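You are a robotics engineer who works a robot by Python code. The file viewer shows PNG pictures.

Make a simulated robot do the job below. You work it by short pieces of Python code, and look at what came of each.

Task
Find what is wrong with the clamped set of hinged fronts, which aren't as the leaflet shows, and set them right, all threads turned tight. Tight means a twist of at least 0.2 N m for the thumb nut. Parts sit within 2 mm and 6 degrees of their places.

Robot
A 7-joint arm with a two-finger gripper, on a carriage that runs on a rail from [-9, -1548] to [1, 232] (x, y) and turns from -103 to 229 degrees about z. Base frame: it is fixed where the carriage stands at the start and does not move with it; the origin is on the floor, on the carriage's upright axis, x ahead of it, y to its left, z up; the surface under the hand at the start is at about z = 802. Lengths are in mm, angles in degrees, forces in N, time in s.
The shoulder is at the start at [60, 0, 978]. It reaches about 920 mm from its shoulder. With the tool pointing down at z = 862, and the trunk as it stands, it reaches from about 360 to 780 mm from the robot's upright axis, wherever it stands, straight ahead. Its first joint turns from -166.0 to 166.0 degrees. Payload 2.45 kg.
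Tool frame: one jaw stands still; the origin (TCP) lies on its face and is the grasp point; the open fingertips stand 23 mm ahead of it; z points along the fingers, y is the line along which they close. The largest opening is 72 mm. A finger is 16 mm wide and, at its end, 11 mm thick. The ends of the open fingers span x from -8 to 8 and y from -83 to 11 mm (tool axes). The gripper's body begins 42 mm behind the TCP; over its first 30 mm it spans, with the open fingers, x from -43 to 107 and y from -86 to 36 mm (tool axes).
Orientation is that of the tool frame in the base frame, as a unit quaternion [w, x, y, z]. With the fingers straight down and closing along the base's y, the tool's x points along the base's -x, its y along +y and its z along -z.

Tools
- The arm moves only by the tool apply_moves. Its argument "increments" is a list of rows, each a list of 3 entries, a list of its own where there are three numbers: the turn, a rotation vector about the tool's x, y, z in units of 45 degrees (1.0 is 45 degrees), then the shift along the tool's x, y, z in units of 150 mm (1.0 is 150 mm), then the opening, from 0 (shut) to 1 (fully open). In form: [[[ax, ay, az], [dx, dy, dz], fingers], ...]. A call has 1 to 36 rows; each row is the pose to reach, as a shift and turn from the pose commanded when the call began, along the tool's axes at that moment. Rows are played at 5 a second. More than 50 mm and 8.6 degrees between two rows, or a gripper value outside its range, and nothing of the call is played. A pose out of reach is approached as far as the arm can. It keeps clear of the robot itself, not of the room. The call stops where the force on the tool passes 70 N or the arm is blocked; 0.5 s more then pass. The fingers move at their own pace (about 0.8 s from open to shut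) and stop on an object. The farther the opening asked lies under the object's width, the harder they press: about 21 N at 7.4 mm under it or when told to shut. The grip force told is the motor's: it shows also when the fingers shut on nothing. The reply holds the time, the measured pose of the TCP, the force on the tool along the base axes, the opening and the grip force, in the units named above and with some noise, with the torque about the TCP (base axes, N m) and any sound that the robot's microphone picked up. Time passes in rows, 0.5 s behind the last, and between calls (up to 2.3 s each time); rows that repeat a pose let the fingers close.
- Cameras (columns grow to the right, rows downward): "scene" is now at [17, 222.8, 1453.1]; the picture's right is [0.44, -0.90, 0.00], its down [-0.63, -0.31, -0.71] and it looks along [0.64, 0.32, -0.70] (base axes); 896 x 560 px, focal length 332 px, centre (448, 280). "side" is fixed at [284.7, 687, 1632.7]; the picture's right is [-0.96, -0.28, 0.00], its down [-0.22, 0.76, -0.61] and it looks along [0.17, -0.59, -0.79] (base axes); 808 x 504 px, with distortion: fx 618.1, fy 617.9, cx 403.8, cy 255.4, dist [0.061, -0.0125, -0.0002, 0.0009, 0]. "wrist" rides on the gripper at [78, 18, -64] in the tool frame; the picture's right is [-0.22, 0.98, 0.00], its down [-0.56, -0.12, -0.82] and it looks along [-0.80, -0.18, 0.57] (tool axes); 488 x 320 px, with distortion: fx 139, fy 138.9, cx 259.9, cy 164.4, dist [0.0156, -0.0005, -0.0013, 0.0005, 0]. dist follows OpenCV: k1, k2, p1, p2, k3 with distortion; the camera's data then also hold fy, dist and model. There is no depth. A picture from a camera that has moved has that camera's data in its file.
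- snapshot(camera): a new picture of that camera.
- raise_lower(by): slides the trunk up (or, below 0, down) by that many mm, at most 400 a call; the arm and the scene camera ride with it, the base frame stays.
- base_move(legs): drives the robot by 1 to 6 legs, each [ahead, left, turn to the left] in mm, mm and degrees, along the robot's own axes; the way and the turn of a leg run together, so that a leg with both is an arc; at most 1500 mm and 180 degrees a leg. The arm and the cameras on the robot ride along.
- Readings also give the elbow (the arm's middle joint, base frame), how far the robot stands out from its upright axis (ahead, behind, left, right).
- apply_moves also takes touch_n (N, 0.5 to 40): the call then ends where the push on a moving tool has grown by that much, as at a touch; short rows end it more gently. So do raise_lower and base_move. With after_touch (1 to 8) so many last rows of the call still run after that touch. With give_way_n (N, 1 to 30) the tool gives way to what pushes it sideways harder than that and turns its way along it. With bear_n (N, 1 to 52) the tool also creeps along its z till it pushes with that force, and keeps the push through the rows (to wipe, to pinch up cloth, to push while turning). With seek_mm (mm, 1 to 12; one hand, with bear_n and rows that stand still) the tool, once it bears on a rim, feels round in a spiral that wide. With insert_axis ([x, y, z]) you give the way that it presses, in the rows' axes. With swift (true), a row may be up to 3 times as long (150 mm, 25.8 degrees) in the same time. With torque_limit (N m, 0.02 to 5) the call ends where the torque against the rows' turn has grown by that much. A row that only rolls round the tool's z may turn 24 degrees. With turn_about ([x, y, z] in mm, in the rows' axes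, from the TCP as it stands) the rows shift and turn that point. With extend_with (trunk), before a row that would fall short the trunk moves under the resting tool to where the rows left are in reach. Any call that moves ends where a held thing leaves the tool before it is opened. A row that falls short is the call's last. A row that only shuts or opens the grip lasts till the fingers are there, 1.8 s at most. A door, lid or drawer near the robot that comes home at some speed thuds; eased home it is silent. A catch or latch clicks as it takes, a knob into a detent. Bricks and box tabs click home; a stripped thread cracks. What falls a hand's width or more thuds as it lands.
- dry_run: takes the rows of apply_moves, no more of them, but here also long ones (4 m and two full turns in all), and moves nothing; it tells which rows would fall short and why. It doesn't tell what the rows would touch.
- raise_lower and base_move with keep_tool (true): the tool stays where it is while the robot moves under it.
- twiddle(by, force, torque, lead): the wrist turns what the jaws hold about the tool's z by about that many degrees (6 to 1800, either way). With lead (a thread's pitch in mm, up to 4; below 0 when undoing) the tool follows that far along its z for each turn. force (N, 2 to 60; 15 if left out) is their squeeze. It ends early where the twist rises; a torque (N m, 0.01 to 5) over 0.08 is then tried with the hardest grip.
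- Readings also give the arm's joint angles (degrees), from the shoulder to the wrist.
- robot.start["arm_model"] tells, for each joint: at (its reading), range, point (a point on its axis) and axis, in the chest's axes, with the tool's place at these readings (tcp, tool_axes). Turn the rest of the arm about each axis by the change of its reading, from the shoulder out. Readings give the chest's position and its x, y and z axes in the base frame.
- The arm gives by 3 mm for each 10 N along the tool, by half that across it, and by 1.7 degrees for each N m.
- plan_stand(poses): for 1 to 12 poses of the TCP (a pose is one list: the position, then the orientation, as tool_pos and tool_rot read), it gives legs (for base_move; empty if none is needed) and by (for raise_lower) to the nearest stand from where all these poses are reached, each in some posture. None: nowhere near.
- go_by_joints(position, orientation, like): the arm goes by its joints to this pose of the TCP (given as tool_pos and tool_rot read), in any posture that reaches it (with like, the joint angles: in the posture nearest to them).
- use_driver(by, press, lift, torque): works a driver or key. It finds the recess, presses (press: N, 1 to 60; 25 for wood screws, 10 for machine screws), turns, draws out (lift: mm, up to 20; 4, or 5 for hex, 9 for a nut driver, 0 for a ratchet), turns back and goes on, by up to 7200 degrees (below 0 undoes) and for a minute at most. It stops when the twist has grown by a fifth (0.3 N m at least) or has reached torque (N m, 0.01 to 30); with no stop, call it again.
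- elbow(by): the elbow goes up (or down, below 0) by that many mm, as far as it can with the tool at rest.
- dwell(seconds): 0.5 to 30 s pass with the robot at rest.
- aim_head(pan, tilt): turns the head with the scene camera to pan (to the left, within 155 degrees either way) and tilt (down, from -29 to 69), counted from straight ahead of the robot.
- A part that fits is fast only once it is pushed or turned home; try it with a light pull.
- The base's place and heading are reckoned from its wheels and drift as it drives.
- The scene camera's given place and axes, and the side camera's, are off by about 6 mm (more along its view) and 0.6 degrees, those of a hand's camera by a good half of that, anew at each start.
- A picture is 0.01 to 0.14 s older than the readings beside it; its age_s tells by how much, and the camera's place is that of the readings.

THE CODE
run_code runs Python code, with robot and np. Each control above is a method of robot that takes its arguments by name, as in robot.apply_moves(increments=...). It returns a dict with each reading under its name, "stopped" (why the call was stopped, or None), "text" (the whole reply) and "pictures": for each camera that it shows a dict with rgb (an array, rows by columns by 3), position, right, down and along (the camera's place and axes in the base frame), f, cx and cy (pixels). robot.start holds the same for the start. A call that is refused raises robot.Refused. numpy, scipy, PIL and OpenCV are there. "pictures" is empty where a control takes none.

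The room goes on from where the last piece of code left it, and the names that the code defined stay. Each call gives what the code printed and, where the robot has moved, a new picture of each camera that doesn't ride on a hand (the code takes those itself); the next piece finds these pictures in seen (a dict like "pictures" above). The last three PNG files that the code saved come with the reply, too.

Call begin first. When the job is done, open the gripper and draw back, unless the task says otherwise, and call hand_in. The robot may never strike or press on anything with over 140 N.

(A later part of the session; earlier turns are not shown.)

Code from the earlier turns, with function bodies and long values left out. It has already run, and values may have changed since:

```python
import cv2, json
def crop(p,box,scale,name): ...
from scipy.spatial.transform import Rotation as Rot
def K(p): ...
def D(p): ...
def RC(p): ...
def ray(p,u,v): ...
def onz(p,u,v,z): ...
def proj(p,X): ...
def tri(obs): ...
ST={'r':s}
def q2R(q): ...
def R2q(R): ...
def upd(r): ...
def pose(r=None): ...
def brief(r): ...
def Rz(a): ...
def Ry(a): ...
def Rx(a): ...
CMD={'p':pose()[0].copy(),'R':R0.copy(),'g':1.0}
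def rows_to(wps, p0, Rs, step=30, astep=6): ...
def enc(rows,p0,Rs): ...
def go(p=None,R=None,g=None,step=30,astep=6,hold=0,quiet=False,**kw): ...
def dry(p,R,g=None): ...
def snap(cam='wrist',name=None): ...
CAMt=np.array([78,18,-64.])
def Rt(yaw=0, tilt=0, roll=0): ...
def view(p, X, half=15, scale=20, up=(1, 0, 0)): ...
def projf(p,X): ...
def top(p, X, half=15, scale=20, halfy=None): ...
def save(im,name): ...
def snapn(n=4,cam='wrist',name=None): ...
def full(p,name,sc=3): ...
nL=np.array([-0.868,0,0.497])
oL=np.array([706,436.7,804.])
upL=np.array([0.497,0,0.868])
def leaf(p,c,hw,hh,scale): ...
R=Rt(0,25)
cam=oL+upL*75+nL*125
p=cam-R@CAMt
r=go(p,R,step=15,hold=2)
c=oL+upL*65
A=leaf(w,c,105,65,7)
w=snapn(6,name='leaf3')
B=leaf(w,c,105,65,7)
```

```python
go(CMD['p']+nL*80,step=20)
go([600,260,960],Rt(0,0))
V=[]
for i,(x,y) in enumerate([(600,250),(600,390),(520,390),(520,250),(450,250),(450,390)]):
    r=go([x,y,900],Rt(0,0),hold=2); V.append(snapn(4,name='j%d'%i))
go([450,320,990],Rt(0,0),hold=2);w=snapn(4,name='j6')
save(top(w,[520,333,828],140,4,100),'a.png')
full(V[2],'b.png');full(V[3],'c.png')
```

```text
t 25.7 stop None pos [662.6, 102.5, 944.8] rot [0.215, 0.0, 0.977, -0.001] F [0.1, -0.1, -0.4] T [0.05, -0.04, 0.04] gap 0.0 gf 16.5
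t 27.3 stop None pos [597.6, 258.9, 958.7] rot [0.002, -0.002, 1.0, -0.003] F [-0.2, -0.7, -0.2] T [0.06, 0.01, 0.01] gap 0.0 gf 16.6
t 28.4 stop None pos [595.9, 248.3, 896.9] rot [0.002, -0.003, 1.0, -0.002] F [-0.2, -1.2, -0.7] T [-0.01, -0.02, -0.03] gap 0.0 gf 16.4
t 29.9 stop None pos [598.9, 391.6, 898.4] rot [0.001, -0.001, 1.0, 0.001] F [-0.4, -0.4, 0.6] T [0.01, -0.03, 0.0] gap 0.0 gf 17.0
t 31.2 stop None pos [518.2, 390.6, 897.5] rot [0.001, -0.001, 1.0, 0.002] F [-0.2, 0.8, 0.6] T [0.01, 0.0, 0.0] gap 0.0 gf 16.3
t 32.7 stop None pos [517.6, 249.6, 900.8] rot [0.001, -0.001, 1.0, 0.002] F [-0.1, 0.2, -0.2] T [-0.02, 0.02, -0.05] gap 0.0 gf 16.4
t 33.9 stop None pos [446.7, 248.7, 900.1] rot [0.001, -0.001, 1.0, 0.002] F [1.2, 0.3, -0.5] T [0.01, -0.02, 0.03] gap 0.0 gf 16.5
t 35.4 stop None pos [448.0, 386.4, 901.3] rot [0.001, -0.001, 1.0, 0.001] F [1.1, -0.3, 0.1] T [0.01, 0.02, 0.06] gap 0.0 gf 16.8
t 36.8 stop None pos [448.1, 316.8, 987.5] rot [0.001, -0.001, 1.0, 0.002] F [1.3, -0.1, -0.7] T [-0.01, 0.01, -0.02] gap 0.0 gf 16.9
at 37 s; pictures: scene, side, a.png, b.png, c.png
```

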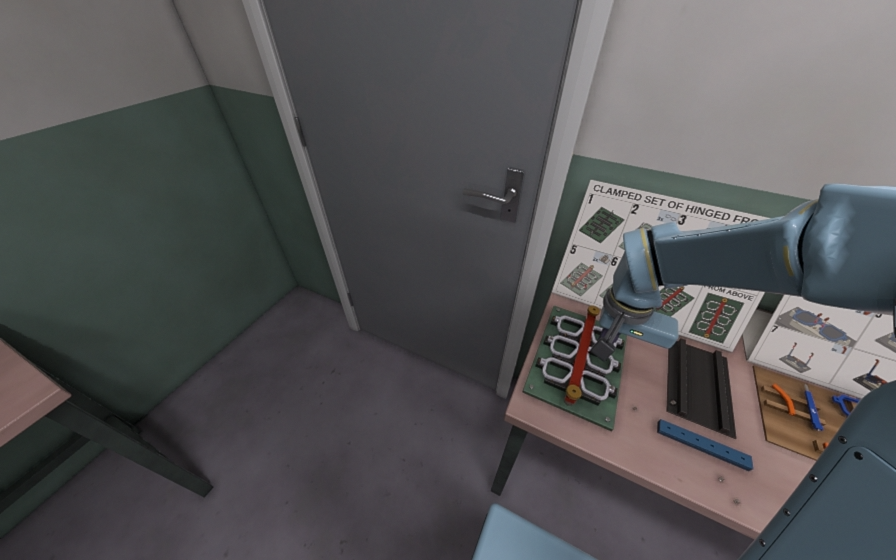

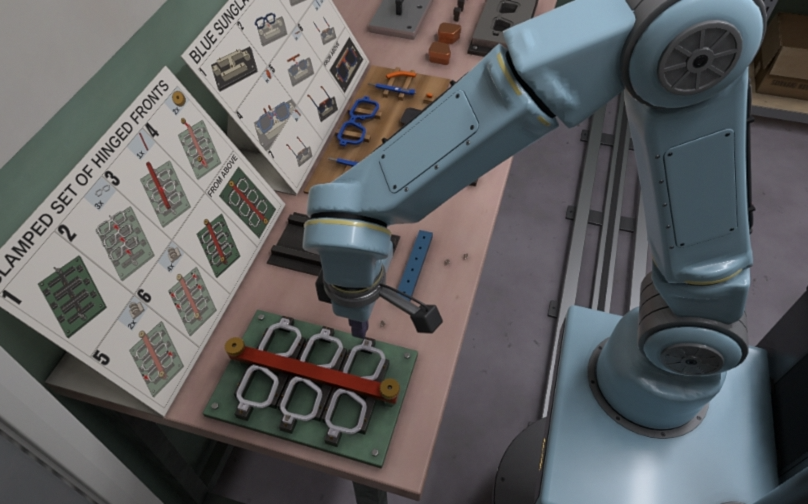

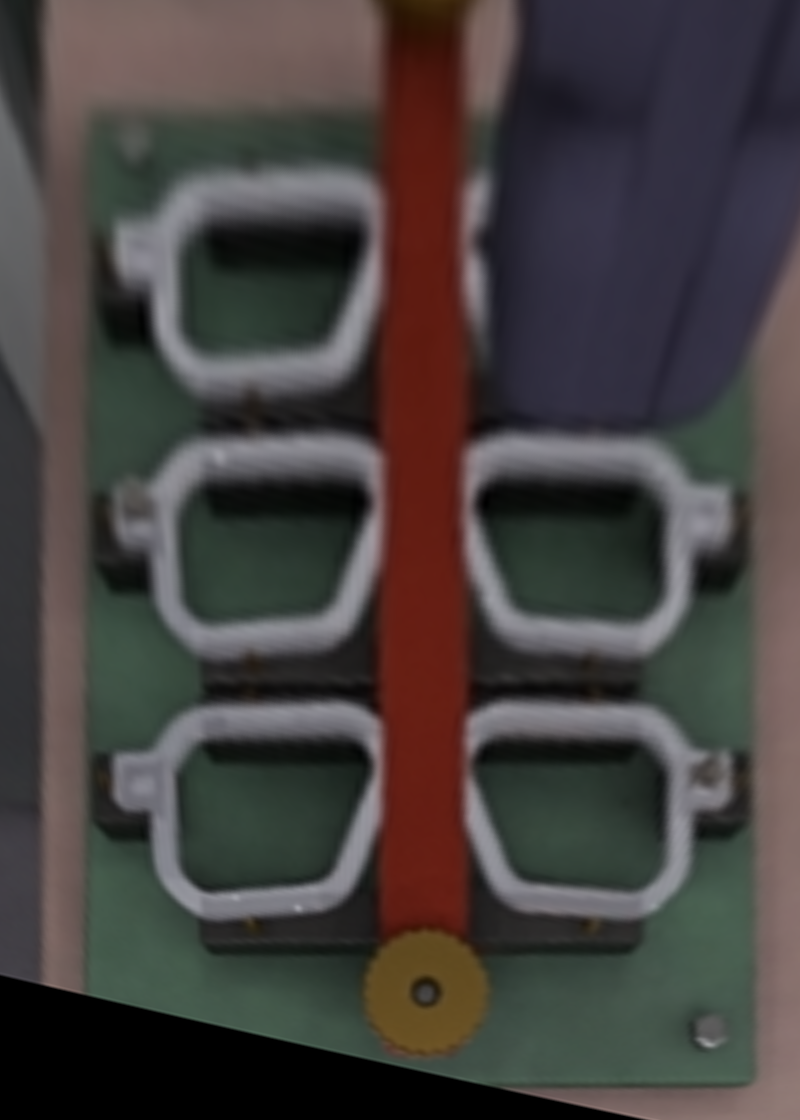

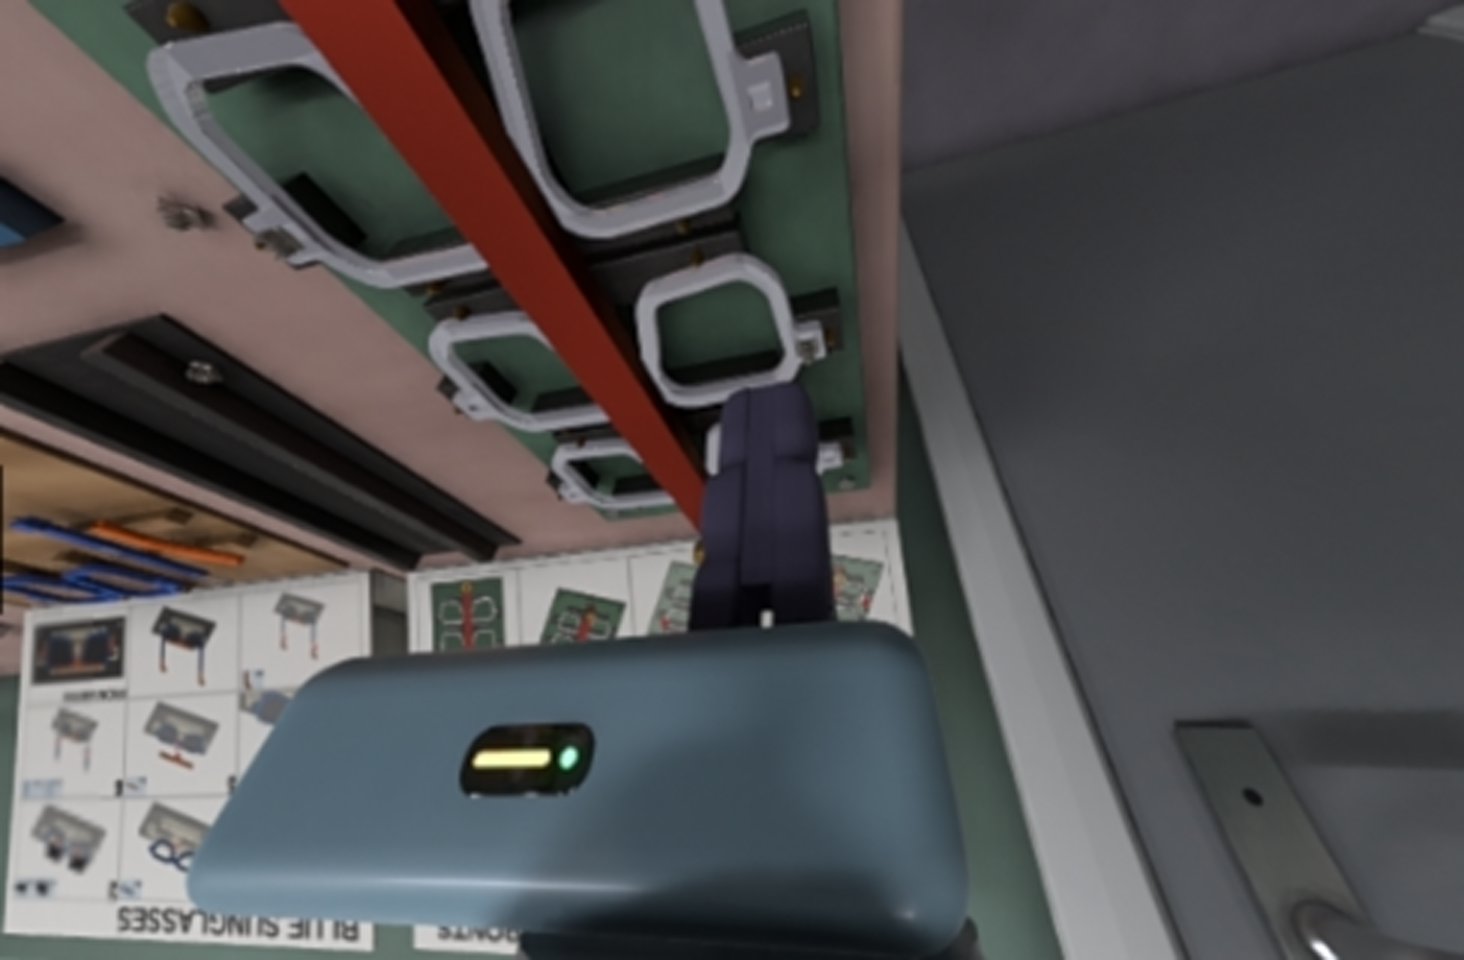

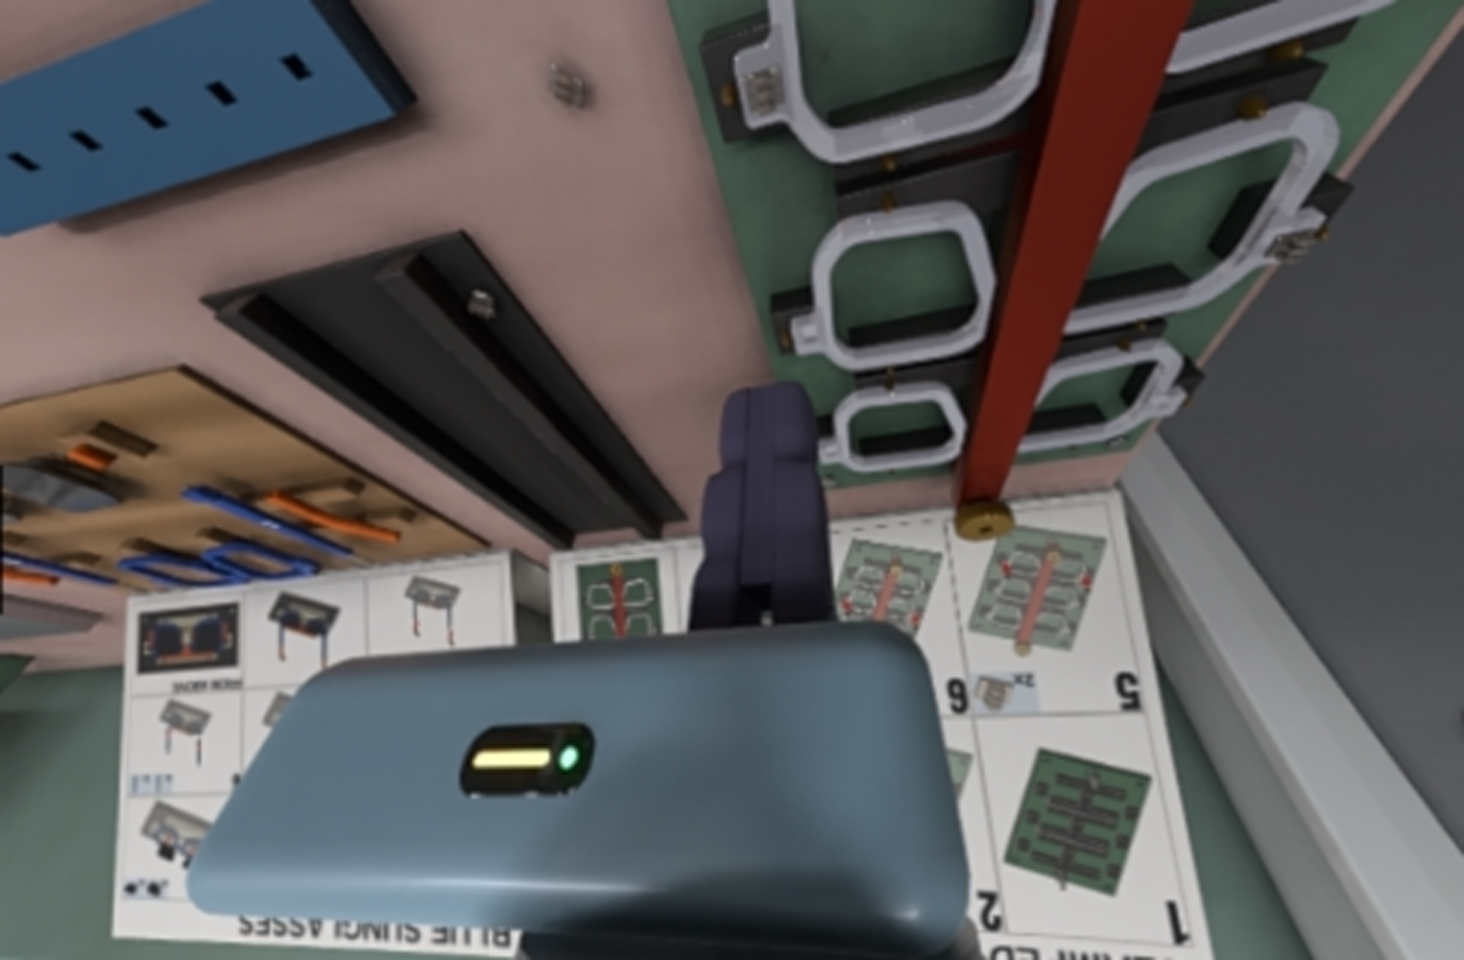

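```python
def step_by(dp,dR=None,g=None,n=1,hold=1,**kw):
    # shift dp (base axes) and turn dR (base axes) from the present commanded pose
    p0,Rs=pose();g=CMD['g'] if g is None else g;dR=np.eye(3) if dR is None else dR
    rv=Rot.from_matrix(dR).as_rotvec()
    rows=[(p0+np.array(dp)*i/n,Rot.from_rotvec(rv*i/n).as_matrix()@Rs,g) for i in range(1,n+1)];rows+= [rows[-1]]*hold
    r=upd(robot.apply_moves(increments=enc(rows,p0,Rs),**kw));CMD['g']=g
    CMD['p'],CMD['R']=pose(r)
    return r
def mv(p=None,R=None,g=None,tol=0.25,atol=0.25,it=4,step=30,astep=6,quiet=False,**kw):
    CMD['p'],CMD['R']=pose()
    p=CMD['p'].copy() if p is None else np.array(p,float);R=CMD['R'].copy() if R is None else R
    r=go(p,R,g,step=step,astep=astep,hold=1,quiet=True,**kw);log=[]
    if r['stopped']: return r
    for i in range(it):
        pm,Rm=pose();e=p-pm;dR=R@Rm.T;a=np.degrees(Rot.from_matrix(dR).magnitude());log.append(round(float(np.linalg.norm(e)),2))
        if np.linalg.norm(e)<tol and a<atol: break
        if np.linalg.norm(e)>12: print('far off');break
        r=step_by(e,dR if a>atol*0.6 else None)
        if r['stopped']: break
    CMD['p'],CMD['R']=pose()
    if not quiet: print(log,end=' ');brief(r)
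    return r
def lookpose(X,yaw,tilt,h,ang=9,side=0):
    # camera h above X; X lies 'ang' deg inside the tool's z direction
    R=Rt(yaw,tilt);d=R@np.array([-np.tan(np.radians(ang)),np.tan(np.radians(side)),1.]);d/=np.linalg.norm(d)
    cam=np.array(X,float)+d*h/d[2]
    p=cam-R@CAMt
    tips=np.array([p+R@np.array([x,y,23.]) for x in(-8,8) for y in(-11,11)])
    return p,R,tips
H={'A':np.array([459,204,805.]),'B':np.array([504.7,131.5,808.]),'C':np.array([390,59,805.]),'D':np.array([363,38,805.])}
for yaw in(0,-45,-90,45,90,180):
    p,R,t=lookpose(H['A'],yaw,15,88);print(yaw,p,t.mean(0),t[:,2].min())
p,R,t=lookpose(H['A'],0,22,68,ang=6);print(p,t)
mv(p+[0,0,60],R,it=0);mv(p,R,step=20)
w=snapn(6,name='A0');full(w,'a.png');save(view(w,H['A'],12,36),'b.png')
```

```text
0 [511.727 186.    851.369] [517.679 186.    829.152] 827.0817862700276
-45 [483.555 153.989 851.369] [487.765 149.78  829.152] 827.0817862700276
-90 [441.    151.273 851.369] [441.    145.321 829.152] 827.0817862700276
45 [509.011 228.555 851.369] [513.22  232.765 829.152] 827.0817862700276
90 [477.    256.727 851.369] [477.    262.679 829.152] 827.0817862700276
180 [406.273 222.    851.369] [400.321 222.    829.152] 827.0817862700276
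[519.139 186.    842.88 ] [[535.172 175.    824.551]
 [535.172 197.    824.551]
 [520.337 175.    818.557]
 [520.337 197.    818.557]]
[] t 38.6 stop None pos [520.7, 189.5, 907.8] rot [0.192, 0.001, 0.981, -0.003] F [0.8, -1.1, -1.1] T [0.0, -0.04, 0.01] gap 0.0 gf 17.1
[1.71, 1.99, 1.33, 1.14] t 42.4 stop None pos [519.8, 187.7, 842.5] rot [0.191, 0.001, 0.982, -0.003] F [0.1, -0.3, 0.0] T [0.02, 0.01, -0.04] gap 0.0 gf 16.7
at 42 s; pictures: scene, side, a.png, b.png
```

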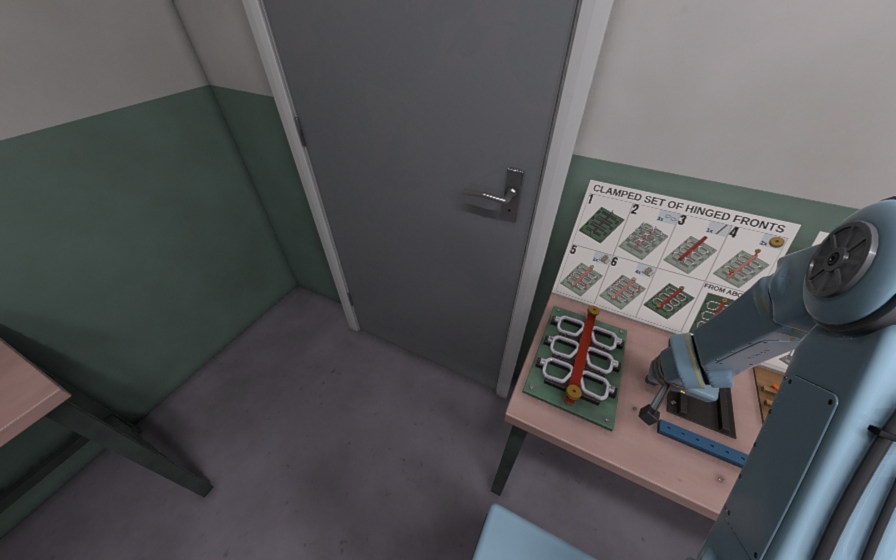

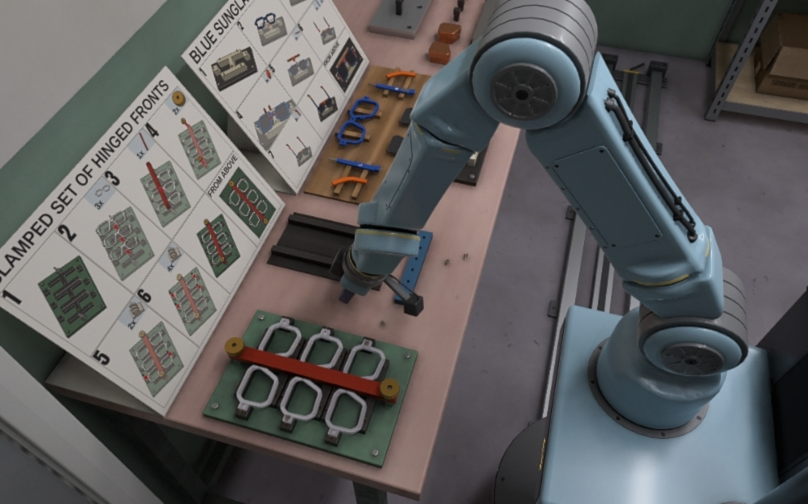

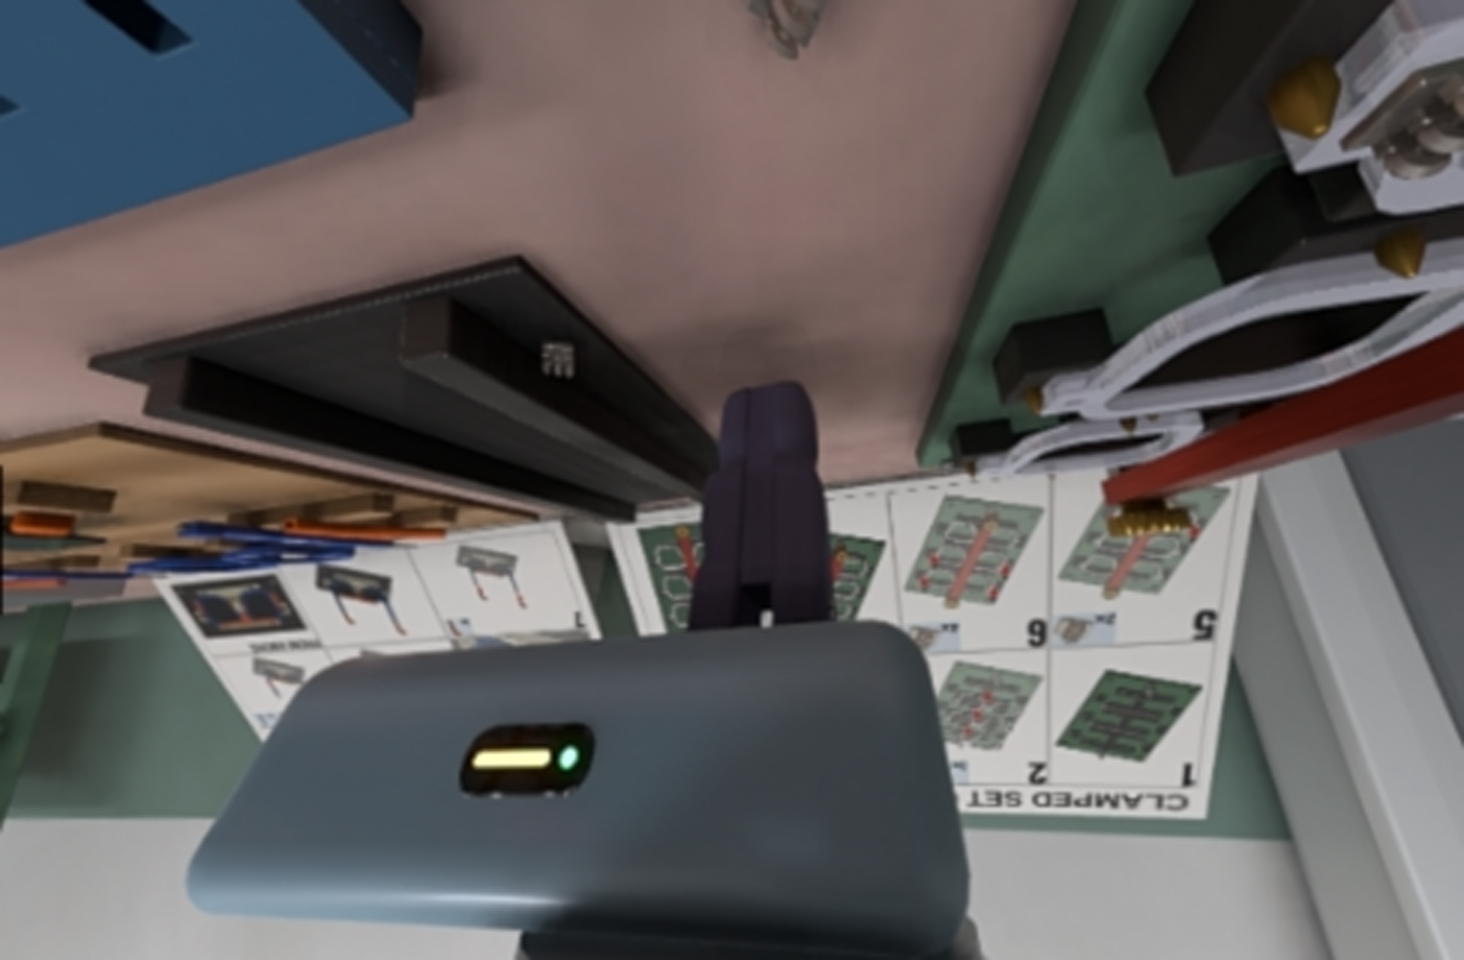

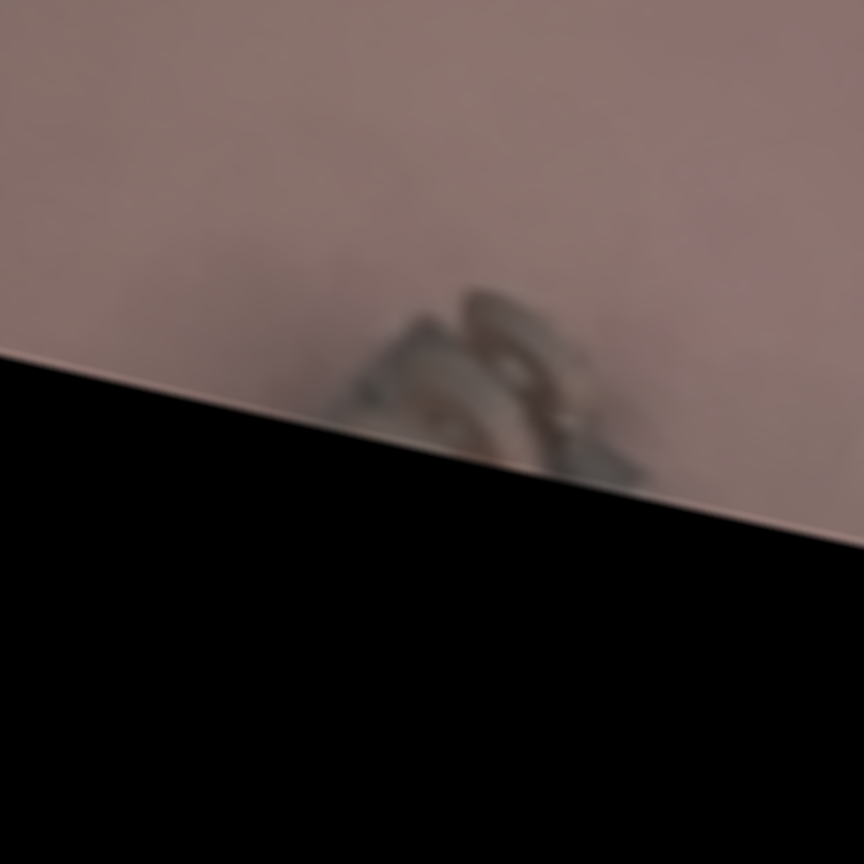

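```python
r=step_by([-12,0,4],n=2);brief(r)
T=[]
def rec(lbl,r):
    w=snapn(2);T.append((lbl,np.array(r['tool_pos']),w))
    d=T[-1][1]-T[-2][1] if len(T)>1 else 0
    print(lbl,r['tool_pos'],d,r['tool_rot'],r['joint angles'],r['chest position'])
rec('start',r)
for i in range(4): rec('zero',step_by([0,0,0]))
for d in [(0,.5,0)]*4+[(0,-.5,0)]*4+[(.5,0,0)]*3+[(-.5,0,0)]*3+[(0,0,.5)]*2+[(0,0,-.5)]*2: rec(d,step_by(d))
```

```text
t 43.3 stop None pos [507.0, 185.3, 845.9] rot [0.191, 0.001, 0.982, -0.003] F [0.9, -0.8, -0.7] T [0.01, -0.01, -0.02] gap 0.0 gf 16.9
start [507.0, 185.3, 845.9] 0 [0.191, 0.001, 0.982, -0.003] [-0.8, 30.2, -2.4, 131.0, -20.9, -4.0, 22.1] [0.1, 195.4, 978.4]
zero [506.9, 185.2, 846.0] [-0.1 -0.1  0.1] [0.191, 0.0, 0.982, -0.003] [-0.8, 30.2, -2.3, 130.9, -20.9, -3.9, 22.1] [-0.0, 195.3, 978.4]
zero [506.9, 185.2, 845.9] [ 0.   0.  -0.1] [0.191, 0.0, 0.982, -0.003] [-0.8, 30.2, -2.3, 130.9, -20.9, -3.9, 22.1] [-0.0, 195.3, 978.4]
zero [506.9, 185.2, 846.0] [0.  0.  0.1] [0.191, 0.0, 0.982, -0.003] [-0.8, 30.2, -2.3, 130.9, -20.9, -3.9, 22.1] [-0.0, 195.3, 978.4]
zero [507.0, 185.3, 846.0] [0.1 0.1 0. ] [0.191, 0.0, 0.982, -0.003] [-0.8, 30.2, -2.3, 130.9, -20.9, -3.9, 22.1] [-0.0, 195.3, 978.4]
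(0, 0.5, 0) [505.7, 186.8, 845.5] [-1.3  1.5 -0.5] [0.191, 0.001, 0.982, -0.003] [-1.0, 30.2, -2.5, 131.0, -20.8, -4.0, 22.1] [-0.0, 195.4, 978.4]
(0, 0.5, 0) [505.7, 186.8, 845.5] [0. 0. 0.] [0.191, 0.001, 0.982, -0.003] [-1.0, 30.2, -2.5, 131.0, -20.8, -4.0, 22.1] [-0.0, 195.3, 978.4]
(0, 0.5, 0) [507.3, 186.7, 846.8] [ 1.6 -0.1  1.3] [0.191, 0.001, 0.982, -0.003] [-1.0, 30.2, -2.4, 130.9, -20.8, -3.8, 22.1] [0.1, 195.4, 978.4]
(0, 0.5, 0) [507.2, 188.3, 846.9] [-0.1  1.6  0.1] [0.191, 0.001, 0.982, -0.003] [-1.3, 30.2, -2.6, 130.9, -20.7, -3.9, 22.2] [-0.0, 195.3, 978.4]
(0, -0.5, 0) [505.7, 188.4, 846.0] [-1.5  0.1 -0.9] [0.191, 0.0, 0.982, -0.003] [-1.3, 30.2, -2.6, 131.1, -20.7, -4.1, 22.2] [-0.0, 195.3, 978.4]
(0, -0.5, 0) [506.6, 187.1, 847.7] [ 0.9 -1.3  1.7] [0.191, 0.0, 0.982, -0.003] [-0.9, 30.2, -2.4, 131.0, -20.8, -3.9, 22.1] [-0.0, 195.4, 978.4]
(0, -0.5, 0) [506.7, 186.8, 847.7] [ 0.1 -0.3  0. ] [0.191, 0.0, 0.982, -0.003] [-0.9, 30.2, -2.4, 131.0, -20.8, -3.9, 22.1] [-0.0, 195.3, 978.4]
(0, -0.5, 0) [507.1, 186.0, 846.7] [ 0.4 -0.8 -1. ] [0.191, 0.001, 0.982, -0.003] [-0.9, 30.2, -2.4, 131.1, -20.8, -4.1, 22.1] [-0.0, 195.4, 978.4]
(0.5, 0, 0) [506.3, 185.4, 846.2] [-0.8 -0.6 -0.5] [0.191, 0.0, 0.982, -0.003] [-0.8, 30.3, -2.3, 130.9, -20.9, -3.9, 22.0] [-0.0, 195.4, 978.4]
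(0.5, 0, 0) [507.5, 184.5, 846.5] [ 1.2 -0.9  0.3] [0.191, 0.001, 0.982, -0.003] [-0.5, 30.2, -2.1, 130.7, -21.0, -3.7, 21.9] [0.1, 195.3, 978.4]
(0.5, 0, 0) [508.5, 187.5, 847.9] [1.  3.  1.4] [0.191, 0.001, 0.982, -0.003] [-0.8, 30.3, -2.2, 130.7, -20.9, -3.6, 22.0] [-0.0, 195.3, 978.4]
(-0.5, 0, 0) [507.2, 187.5, 846.6] [-1.3  0.  -1.3] [0.191, 0.0, 0.982, -0.003] [-0.8, 30.2, -2.3, 130.8, -20.9, -3.8, 22.0] [-0.0, 195.3, 978.4]
(-0.5, 0, 0) [507.2, 187.4, 846.7] [ 0.  -0.1  0.1] [0.191, 0.001, 0.982, -0.003] [-0.8, 30.2, -2.3, 130.8, -20.9, -3.8, 22.0] [-0.0, 195.3, 978.4]
(-0.5, 0, 0) [507.3, 185.1, 847.9] [ 0.1 -2.3  1.2] [0.191, 0.0, 0.982, -0.003] [-0.7, 30.2, -2.3, 131.0, -20.8, -3.9, 22.0] [-0.0, 195.3, 978.4]
(0, 0, 0.5) [506.3, 186.2, 847.1] [-1.   1.1 -0.8] [0.191, 0.0, 0.982, -0.003] [-0.6, 30.0, -2.2, 131.0, -20.9, -3.7, 21.9] [-0.0, 195.3, 978.4]
(0, 0, 0.5) [506.5, 185.7, 849.2] [ 0.2 -0.5  2.1] [0.191, 0.001, 0.982, -0.003] [-0.5, 29.8, -2.0, 130.9, -21.0, -3.5, 21.9] [-0.1, 195.3, 978.4]
(0, 0, -0.5) [506.1, 185.9, 848.3] [-0.4  0.2 -0.9] [0.191, 0.0, 0.982, -0.003] [-0.6, 30.0, -2.1, 131.0, -20.9, -3.7, 21.9] [-0.0, 195.3, 978.4]
(0, 0, -0.5) [507.2, 186.1, 847.9] [ 1.1  0.2 -0.4] [0.191, 0.0, 0.982, -0.003] [-0.7, 30.2, -2.3, 131.0, -20.8, -3.9, 21.9] [0.1, 195.4, 978.4]
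at 55 s; pictures: scene, side
```

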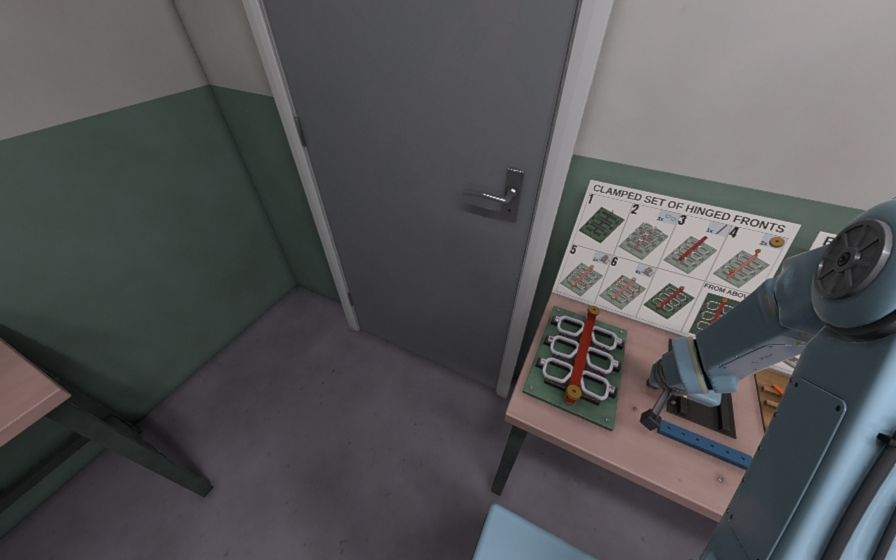

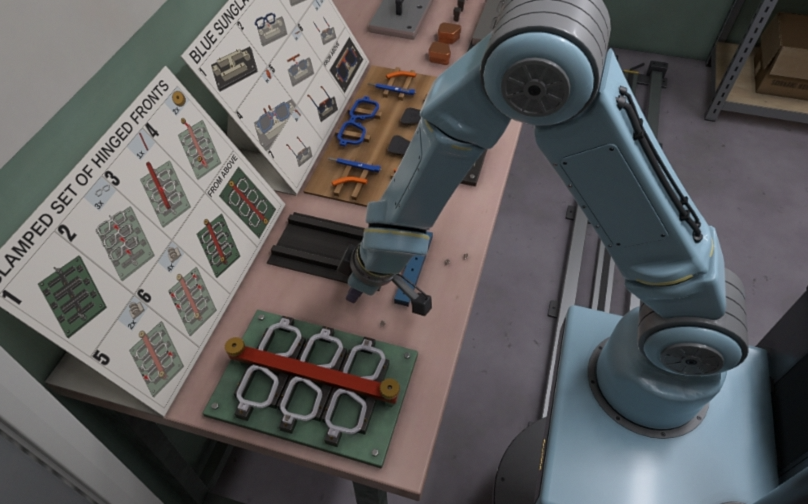

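```python
def gray(p): return cv2.cvtColor(p['rgb'].astype(np.float32),cv2.COLOR_RGB2GRAY)
def track(g0,g1,uv,hw=10,init=(0,0)):
    u,v=int(round(uv[0])),int(round(uv[1]));t=g0[max(v-hw,0):v+hw+1,max(u-hw,0):u+hw+1]
    M=np.array([[1,0,max(u-hw,0)+init[0]],[0,1,max(v-hw,0)+init[1]]],np.float32)
    cc,M=cv2.findTransformECC(t,g1,M,cv2.MOTION_TRANSLATION,(3,60,1e-4),None,3)
    return M[:,2]-[max(u-hw,0),max(v-hw,0)],cc
w=T[0][2];full(w,'a.png')
uvA=projf(w,[[458,204,805]])[0];print(uvA)
g0=gray(w)
for lbl,p,wi in T:
    d,cc=track(g0,gray(wi),uvA,14)
    # apparent camera shift in the plane, from the picture alone
    X0=onz(w,*uvA,805);X1=onz(w,*(uvA+d),805)
    pred=projf(wi,[X0])[0]-uvA
    print(lbl,'read',p-T[0][1],'px',d,'px pred from reading',pred,'img shift mm',(X0-X1)[:2],round(cc,3))
```

```text
[269.046  25.657]
start read [0. 0. 0.] px [0.004 0.022] px pred from reading [ 0.008 -0.002] img shift mm [-0.008 -0.001] 0.999
zero read [-0.1 -0.1  0.1] px [0.132 0.054] px pred from reading [-0.026 -0.096] img shift mm [-0.034 -0.053] 0.994
zero read [-0.1 -0.1  0. ] px [0.181 0.01 ] px pred from reading [-0.011 -0.079] img shift mm [-0.024 -0.076] 0.992
zero read [-0.1 -0.1  0.1] px [ 0.111 -0.003] px pred from reading [-0.01  -0.096] img shift mm [-0.011 -0.047] 0.994
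zero read [0.  0.  0.1] px [ 0.107 -0.023] px pred from reading [-0.026 -0.096] img shift mm [-0.004 -0.046] 0.994
(0, 0.5, 0) read [-1.3  1.5 -0.4] px [-1.561  2.152] px pred from reading [-0.819 -0.818] img shift mm [-0.591  0.772] 0.981
(0, 0.5, 0) read [-1.3  1.5 -0.4] px [-1.564  2.127] px pred from reading [-0.61  -0.872] img shift mm [-0.581  0.771] 0.981
(0, 0.5, 0) read [0.3 1.4 0.9] px [-2.926 -0.25 ] px pred from reading [-1.231  0.455] img shift mm [0.409 1.215] 0.975
(0, 0.5, 0) read [0.2 3.  1. ] px [-5.126  1.832] px pred from reading [-3.282  0.95 ] img shift mm [-0.08   2.265] 0.976
(0, -0.5, 0) read [-1.3  3.1  0.1] px [-3.72   3.966] px pred from reading [-2.129  2.633] img shift mm [-1.005  1.798] 0.962
(0, -0.5, 0) read [-0.4  1.8  1.8] px [-1.362  1.908] px pred from reading [ 1.099 -3.658] img shift mm [-0.525  0.673] 0.978
(0, -0.5, 0) read [-0.3  1.5  1.8] px [-0.609  0.882] px pred from reading [ 1.568 -4.079] img shift mm [-0.244  0.301] 0.976
(0, -0.5, 0) read [0.1 0.7 0.8] px [0.386 3.042] px pred from reading [1.2   7.347] img shift mm [-1.131 -0.013] 0.971
(0.5, 0, 0) read [-0.7  0.1  0.3] px [0.357 0.38 ] px pred from reading [-0.27   5.849] img shift mm [-0.173 -0.132] 0.99
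(0.5, 0, 0) read [ 0.5 -0.8  0.6] px [ 1.323 -4.122] px pred from reading [ 1.131 -2.859] img shift mm [ 1.271 -0.741] 0.982
(0.5, 0, 0) read [1.5 2.2 2. ] px [-2.325 -4.006] px pred from reading [-0.67  -4.327] img shift mm [1.622 0.762] 0.964
(-0.5, 0, 0) read [0.2 2.2 0.7] px [-0.937 -1.705] px pred from reading [ 0.81  -2.344] img shift mm [0.694 0.307] 0.984
(-0.5, 0, 0) read [0.2 2.1 0.8] px [-0.719 -1.887] px pred from reading [ 0.789 -2.609] img shift mm [0.733 0.207] 0.985
(-0.5, 0, 0) read [ 0.3 -0.2  2. ] px [0.279 0.242] px pred from reading [2.803 2.367] img shift mm [-0.116 -0.106] 0.987
(0, 0, 0.5) read [-0.7  0.9  1.2] px [ 0.321 -1.903] px pred from reading [ 0.738 -0.671] img shift mm [ 0.626 -0.226] 0.984
(0, 0, 0.5) read [-0.5  0.4  3.3] px [ 0.251 -3.416] px pred from reading [ 3.091 -3.626] img shift mm [ 1.148 -0.268] 0.98
(0, 0, -0.5) read [-0.9  0.6  2.4] px [ 0.268 -1.922] px pred from reading [0.324 2.663] img shift mm [ 0.638 -0.205] 0.973
(0, 0, -0.5) read [0.2 0.8 2. ] px [0.433 0.1  ] px pred from reading [-2.371  1.01 ] img shift mm [-0.083 -0.177] 0.987
at 55 s; pictures: a.png
```

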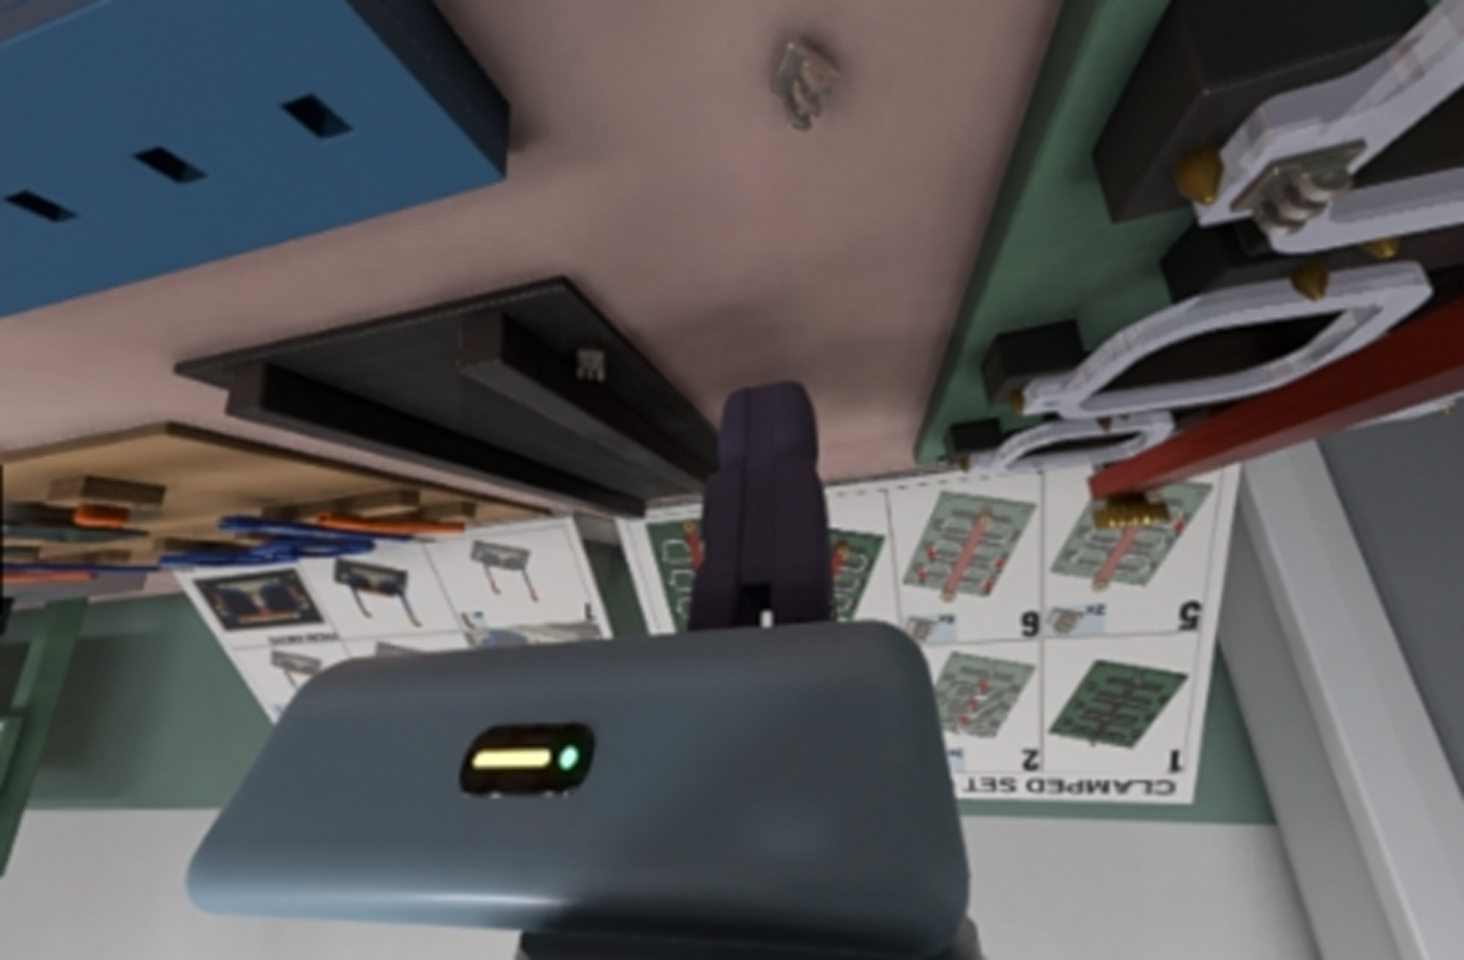

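```python
def obst(x,y):
    z=803
    if 380<x<665 and 232<y<432: z=838
    if 385<x<660 and 305<y<358: z=866
    if 415<x<470 and 5<y<180: z=818
    if 470<x<690 and 20<y<160: z=822
    if y<0: z=850
    if x>690: z=max(z,803+(x-690)*1.75)
    return z
def clear(p,R,g=0):
    pts=[[x,y,23] for x in(-8,8) for y in(11,-11-72*g,-72*g,0)]+[[x,y,-42] for x in(-25,25) for y in(-86,-25,36)]+[[x,y,-45] for x in(75,107) for y in(0,36)]
    P=np.array(p)+np.array(pts)@R.T
    return min(q[2]-obst(q[0],q[1]) for q in P)
def goto(p,R,g=None,hold=2,quiet=True,**kw):
    CMD['p'],CMD['R']=pose()
    return go(p,R,g,hold=hold,quiet=quiet,**kw)
def hop(p,R,g=None,zs=900,**kw):
    # up, over, down
    p0,Rs=pose();p=np.array(p,float);z=max(zs,p0[2],p[2]);g=CMD['g'] if g is None else g
    CMD['p'],CMD['R']=p0,Rs
    rows=rows_to([([p0[0],p0[1],z],Rs,CMD['g']),([p[0],p[1],z],R,g),(p,R,g)],p0,Rs,28,7)+[(p,R,g)]*2
    while rows:
        ch,rows=rows[:36],rows[36:]
        r=upd(robot.apply_moves(increments=enc(ch,CMD['p'],CMD['R']),**kw));CMD['g']=g
        if r['stopped']: brief(r);CMD['p'],CMD['R']=pose();return r
        CMD['p'],CMD['R']=ch[-1][0].copy(),ch[-1][1].copy()
    return r
def look(name,X,yaw,tilt,minclear=9,ang=11,side=0,h0=60,zs=900):
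    for h in np.arange(h0,160,2.):
        p,R,t=lookpose(X,yaw,tilt,h,ang,side)
        if clear(p,R,CMD['g'])>=minclear: break
    r=hop(p,R,zs=zs)
    if r['stopped']: raise Exception('stopped')
    print(name,'h',h,r['tool_pos'],'j',r['joint angles'],'elbow',r['elbow'])
    return snapn(5,name=name)
H['A']=np.array([457.5,204,805.])
ims=[view(T[0][2],H['A'],9,25,up=(0,0,1))]
for nm,yaw,tilt in [('A1',-45,15),('A2',-90,10),('A3',-135,0),('A4',45,10),('A5',90,0)]:
    w=look(nm,H['A'],yaw,tilt);ims.append(view(w,H['A'],9,25,up=(0,0,1)))
def grid(ims,nc):
    ims=list(ims)
    while len(ims)%nc: ims.append(np.zeros_like(ims[0]))
    return np.vstack([np.hstack(ims[i:i+nc]) for i in range(0,len(ims),nc)])
def enh(im,lo=0.3,hi=99.9):
    a,b=np.percentile(im[im.sum(2)>0],[lo,hi]);return (im-a)/(b-a)*255
save(grid([enh(i) for i in ims],3),'a.png')
```

```text
A1 h 92.0 [476.1, 157.9, 856.4] j [-13.4, 29.2, -17.1, 129.8, -14.1, 13.4, 51.1] elbow [286.1, 237.1, 1313.1]
A2 h 96.0 [441.6, 153.2, 849.9] j [-18.4, 30.8, -24.8, 130.2, 0.7, 24.3, 74.2] elbow [291.7, 254.2, 1308.2]
A3 h 110.0 [402.8, 175.3, 849.5] j [-16.8, 27.1, -23.9, 137.3, 25.9, 23.5, 94.3] elbow [273.3, 243.2, 1323.4]
A4 h 114.0 [501.1, 222.7, 870.1] j [-48.4, 100.7, -111.6, 122.5, 23.8, 163.5, 172.9] elbow [351.6, 471.0, 916.6]
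A5 h 130.0 [475.4, 258.2, 870.3] j [-56.9, 98.5, -110.2, 122.0, 27.9, 145.9, 147.4] elbow [309.5, 512.2, 929.7]
at 73 s; pictures: scene, side, a.png
```

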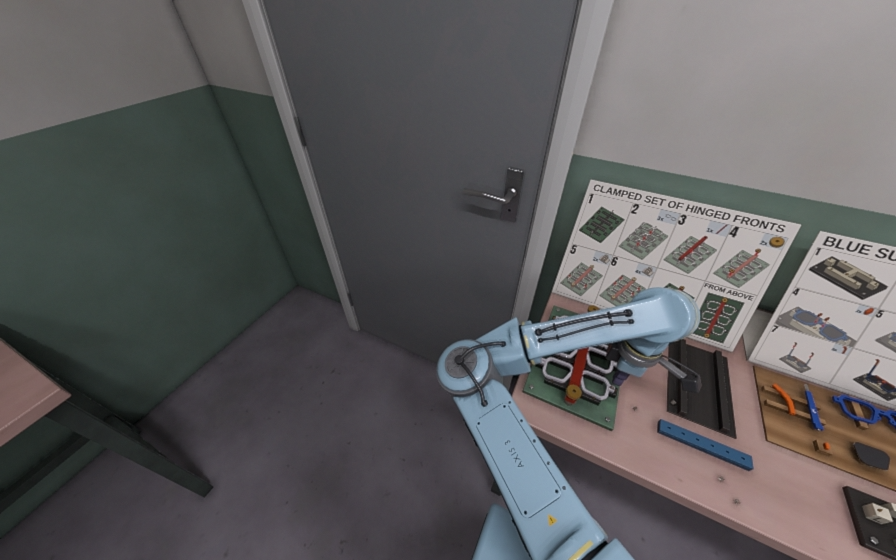

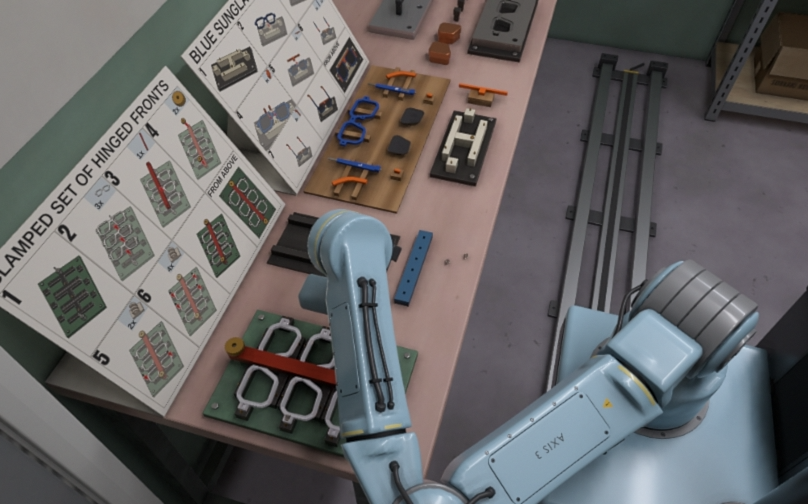

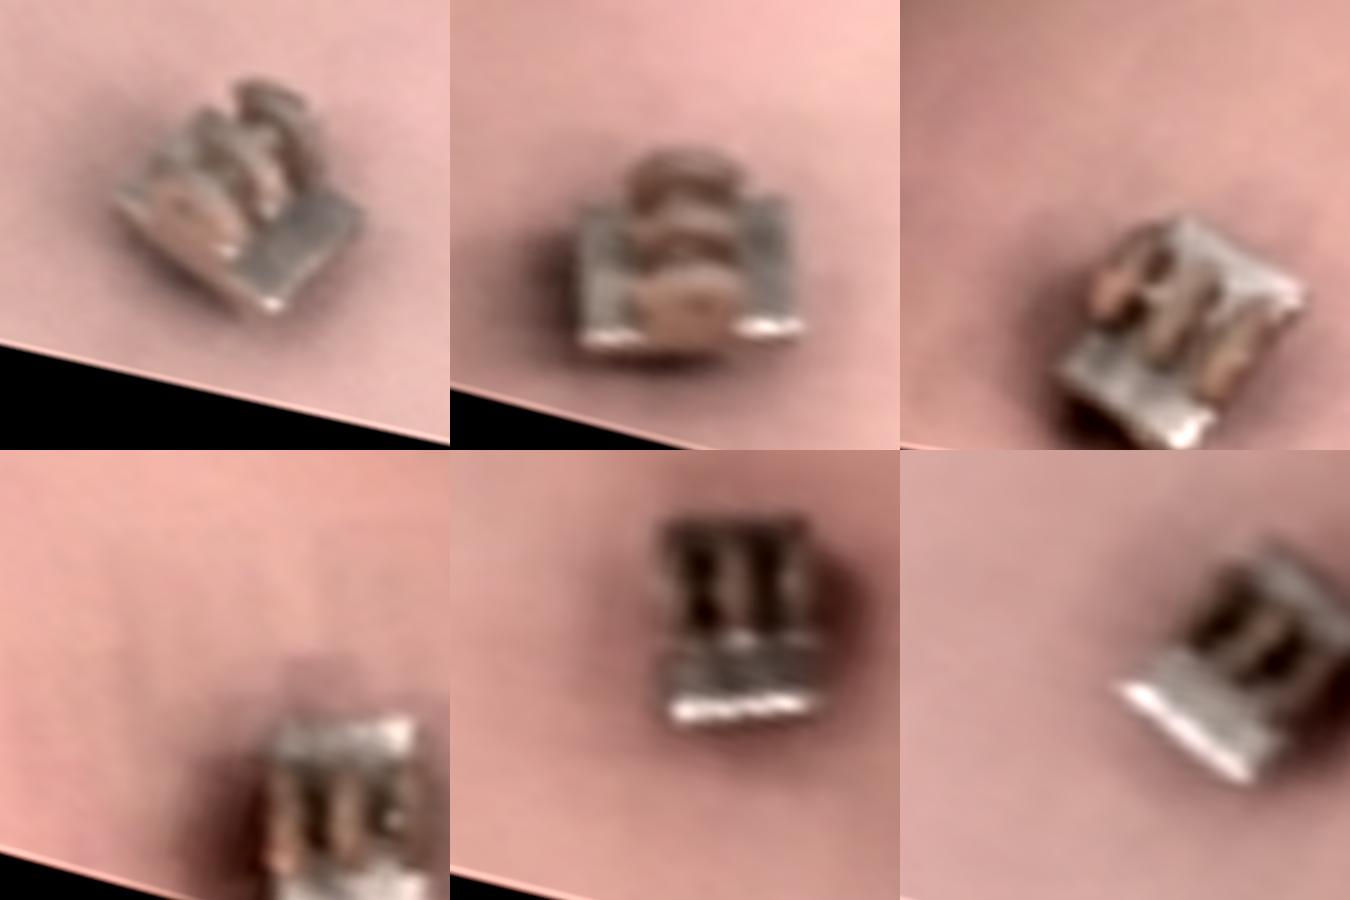

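```python
brief(ST['r'])
p,R=pose()
r=goto([460,258,1100],R,quiet=False);print(r['joint angles'],r['elbow'])
r=upd(robot.elbow(by=250));print(r['text'])
```

```text
t 72.5 stop None pos [475.4, 258.2, 870.3] rot [-0.002, -0.706, 0.708, 0.002] F [0.7, -0.7, 0.0] T [0.0, 0.02, -0.01] gap 0.0 gf 16.7
t 74.6 stop None pos [460.6, 256.6, 1101.7] rot [-0.001, -0.705, 0.709, 0.001] F [-1.3, 0.2, -0.2] T [0.0, 0.02, 0.0] gap 0.0 gf 17.2
[-58.7, 68.0, -120.9, 105.4, 0.7, 144.7, 153.8] [279.9, 493.6, 1146.3]
time_s: 75.7
tool_pos: [460.3, 256.6, 1101.3]
tool_rot: [-0.002, -0.705, 0.709, 0.002]
contact_force: [-0.4, -0.5, -0.5]
wrist_torque: [0.02, 0.0, 0.03]
finger_gap: 0.0
gripper_force: 16.8
joint angles: [-63.6, 59.6, -113.5, 105.6, 8.5, 126.9, 173.0]
elbow: [244.2, 484.4, 1196.2]
out of reach, approached as far as the arm can: row 1
trunk travel left (down, up): [-461.0, 129.0]
robot x, y, heading: [0.2, 193.9, -0.1]
stands out: [538.0, 228.0, 372.0, 1954.0]
chest position: [1.3, 194.1, 978.6]
chest axes: [[1.0, 0.0001, 0.0003], [-0.0001, 1.0, 0.0001], [-0.0003, -0.0001, 1.0]]
head pan, tilt: [26.4, 44.5]
at 76 s; pictures: scene, side
```

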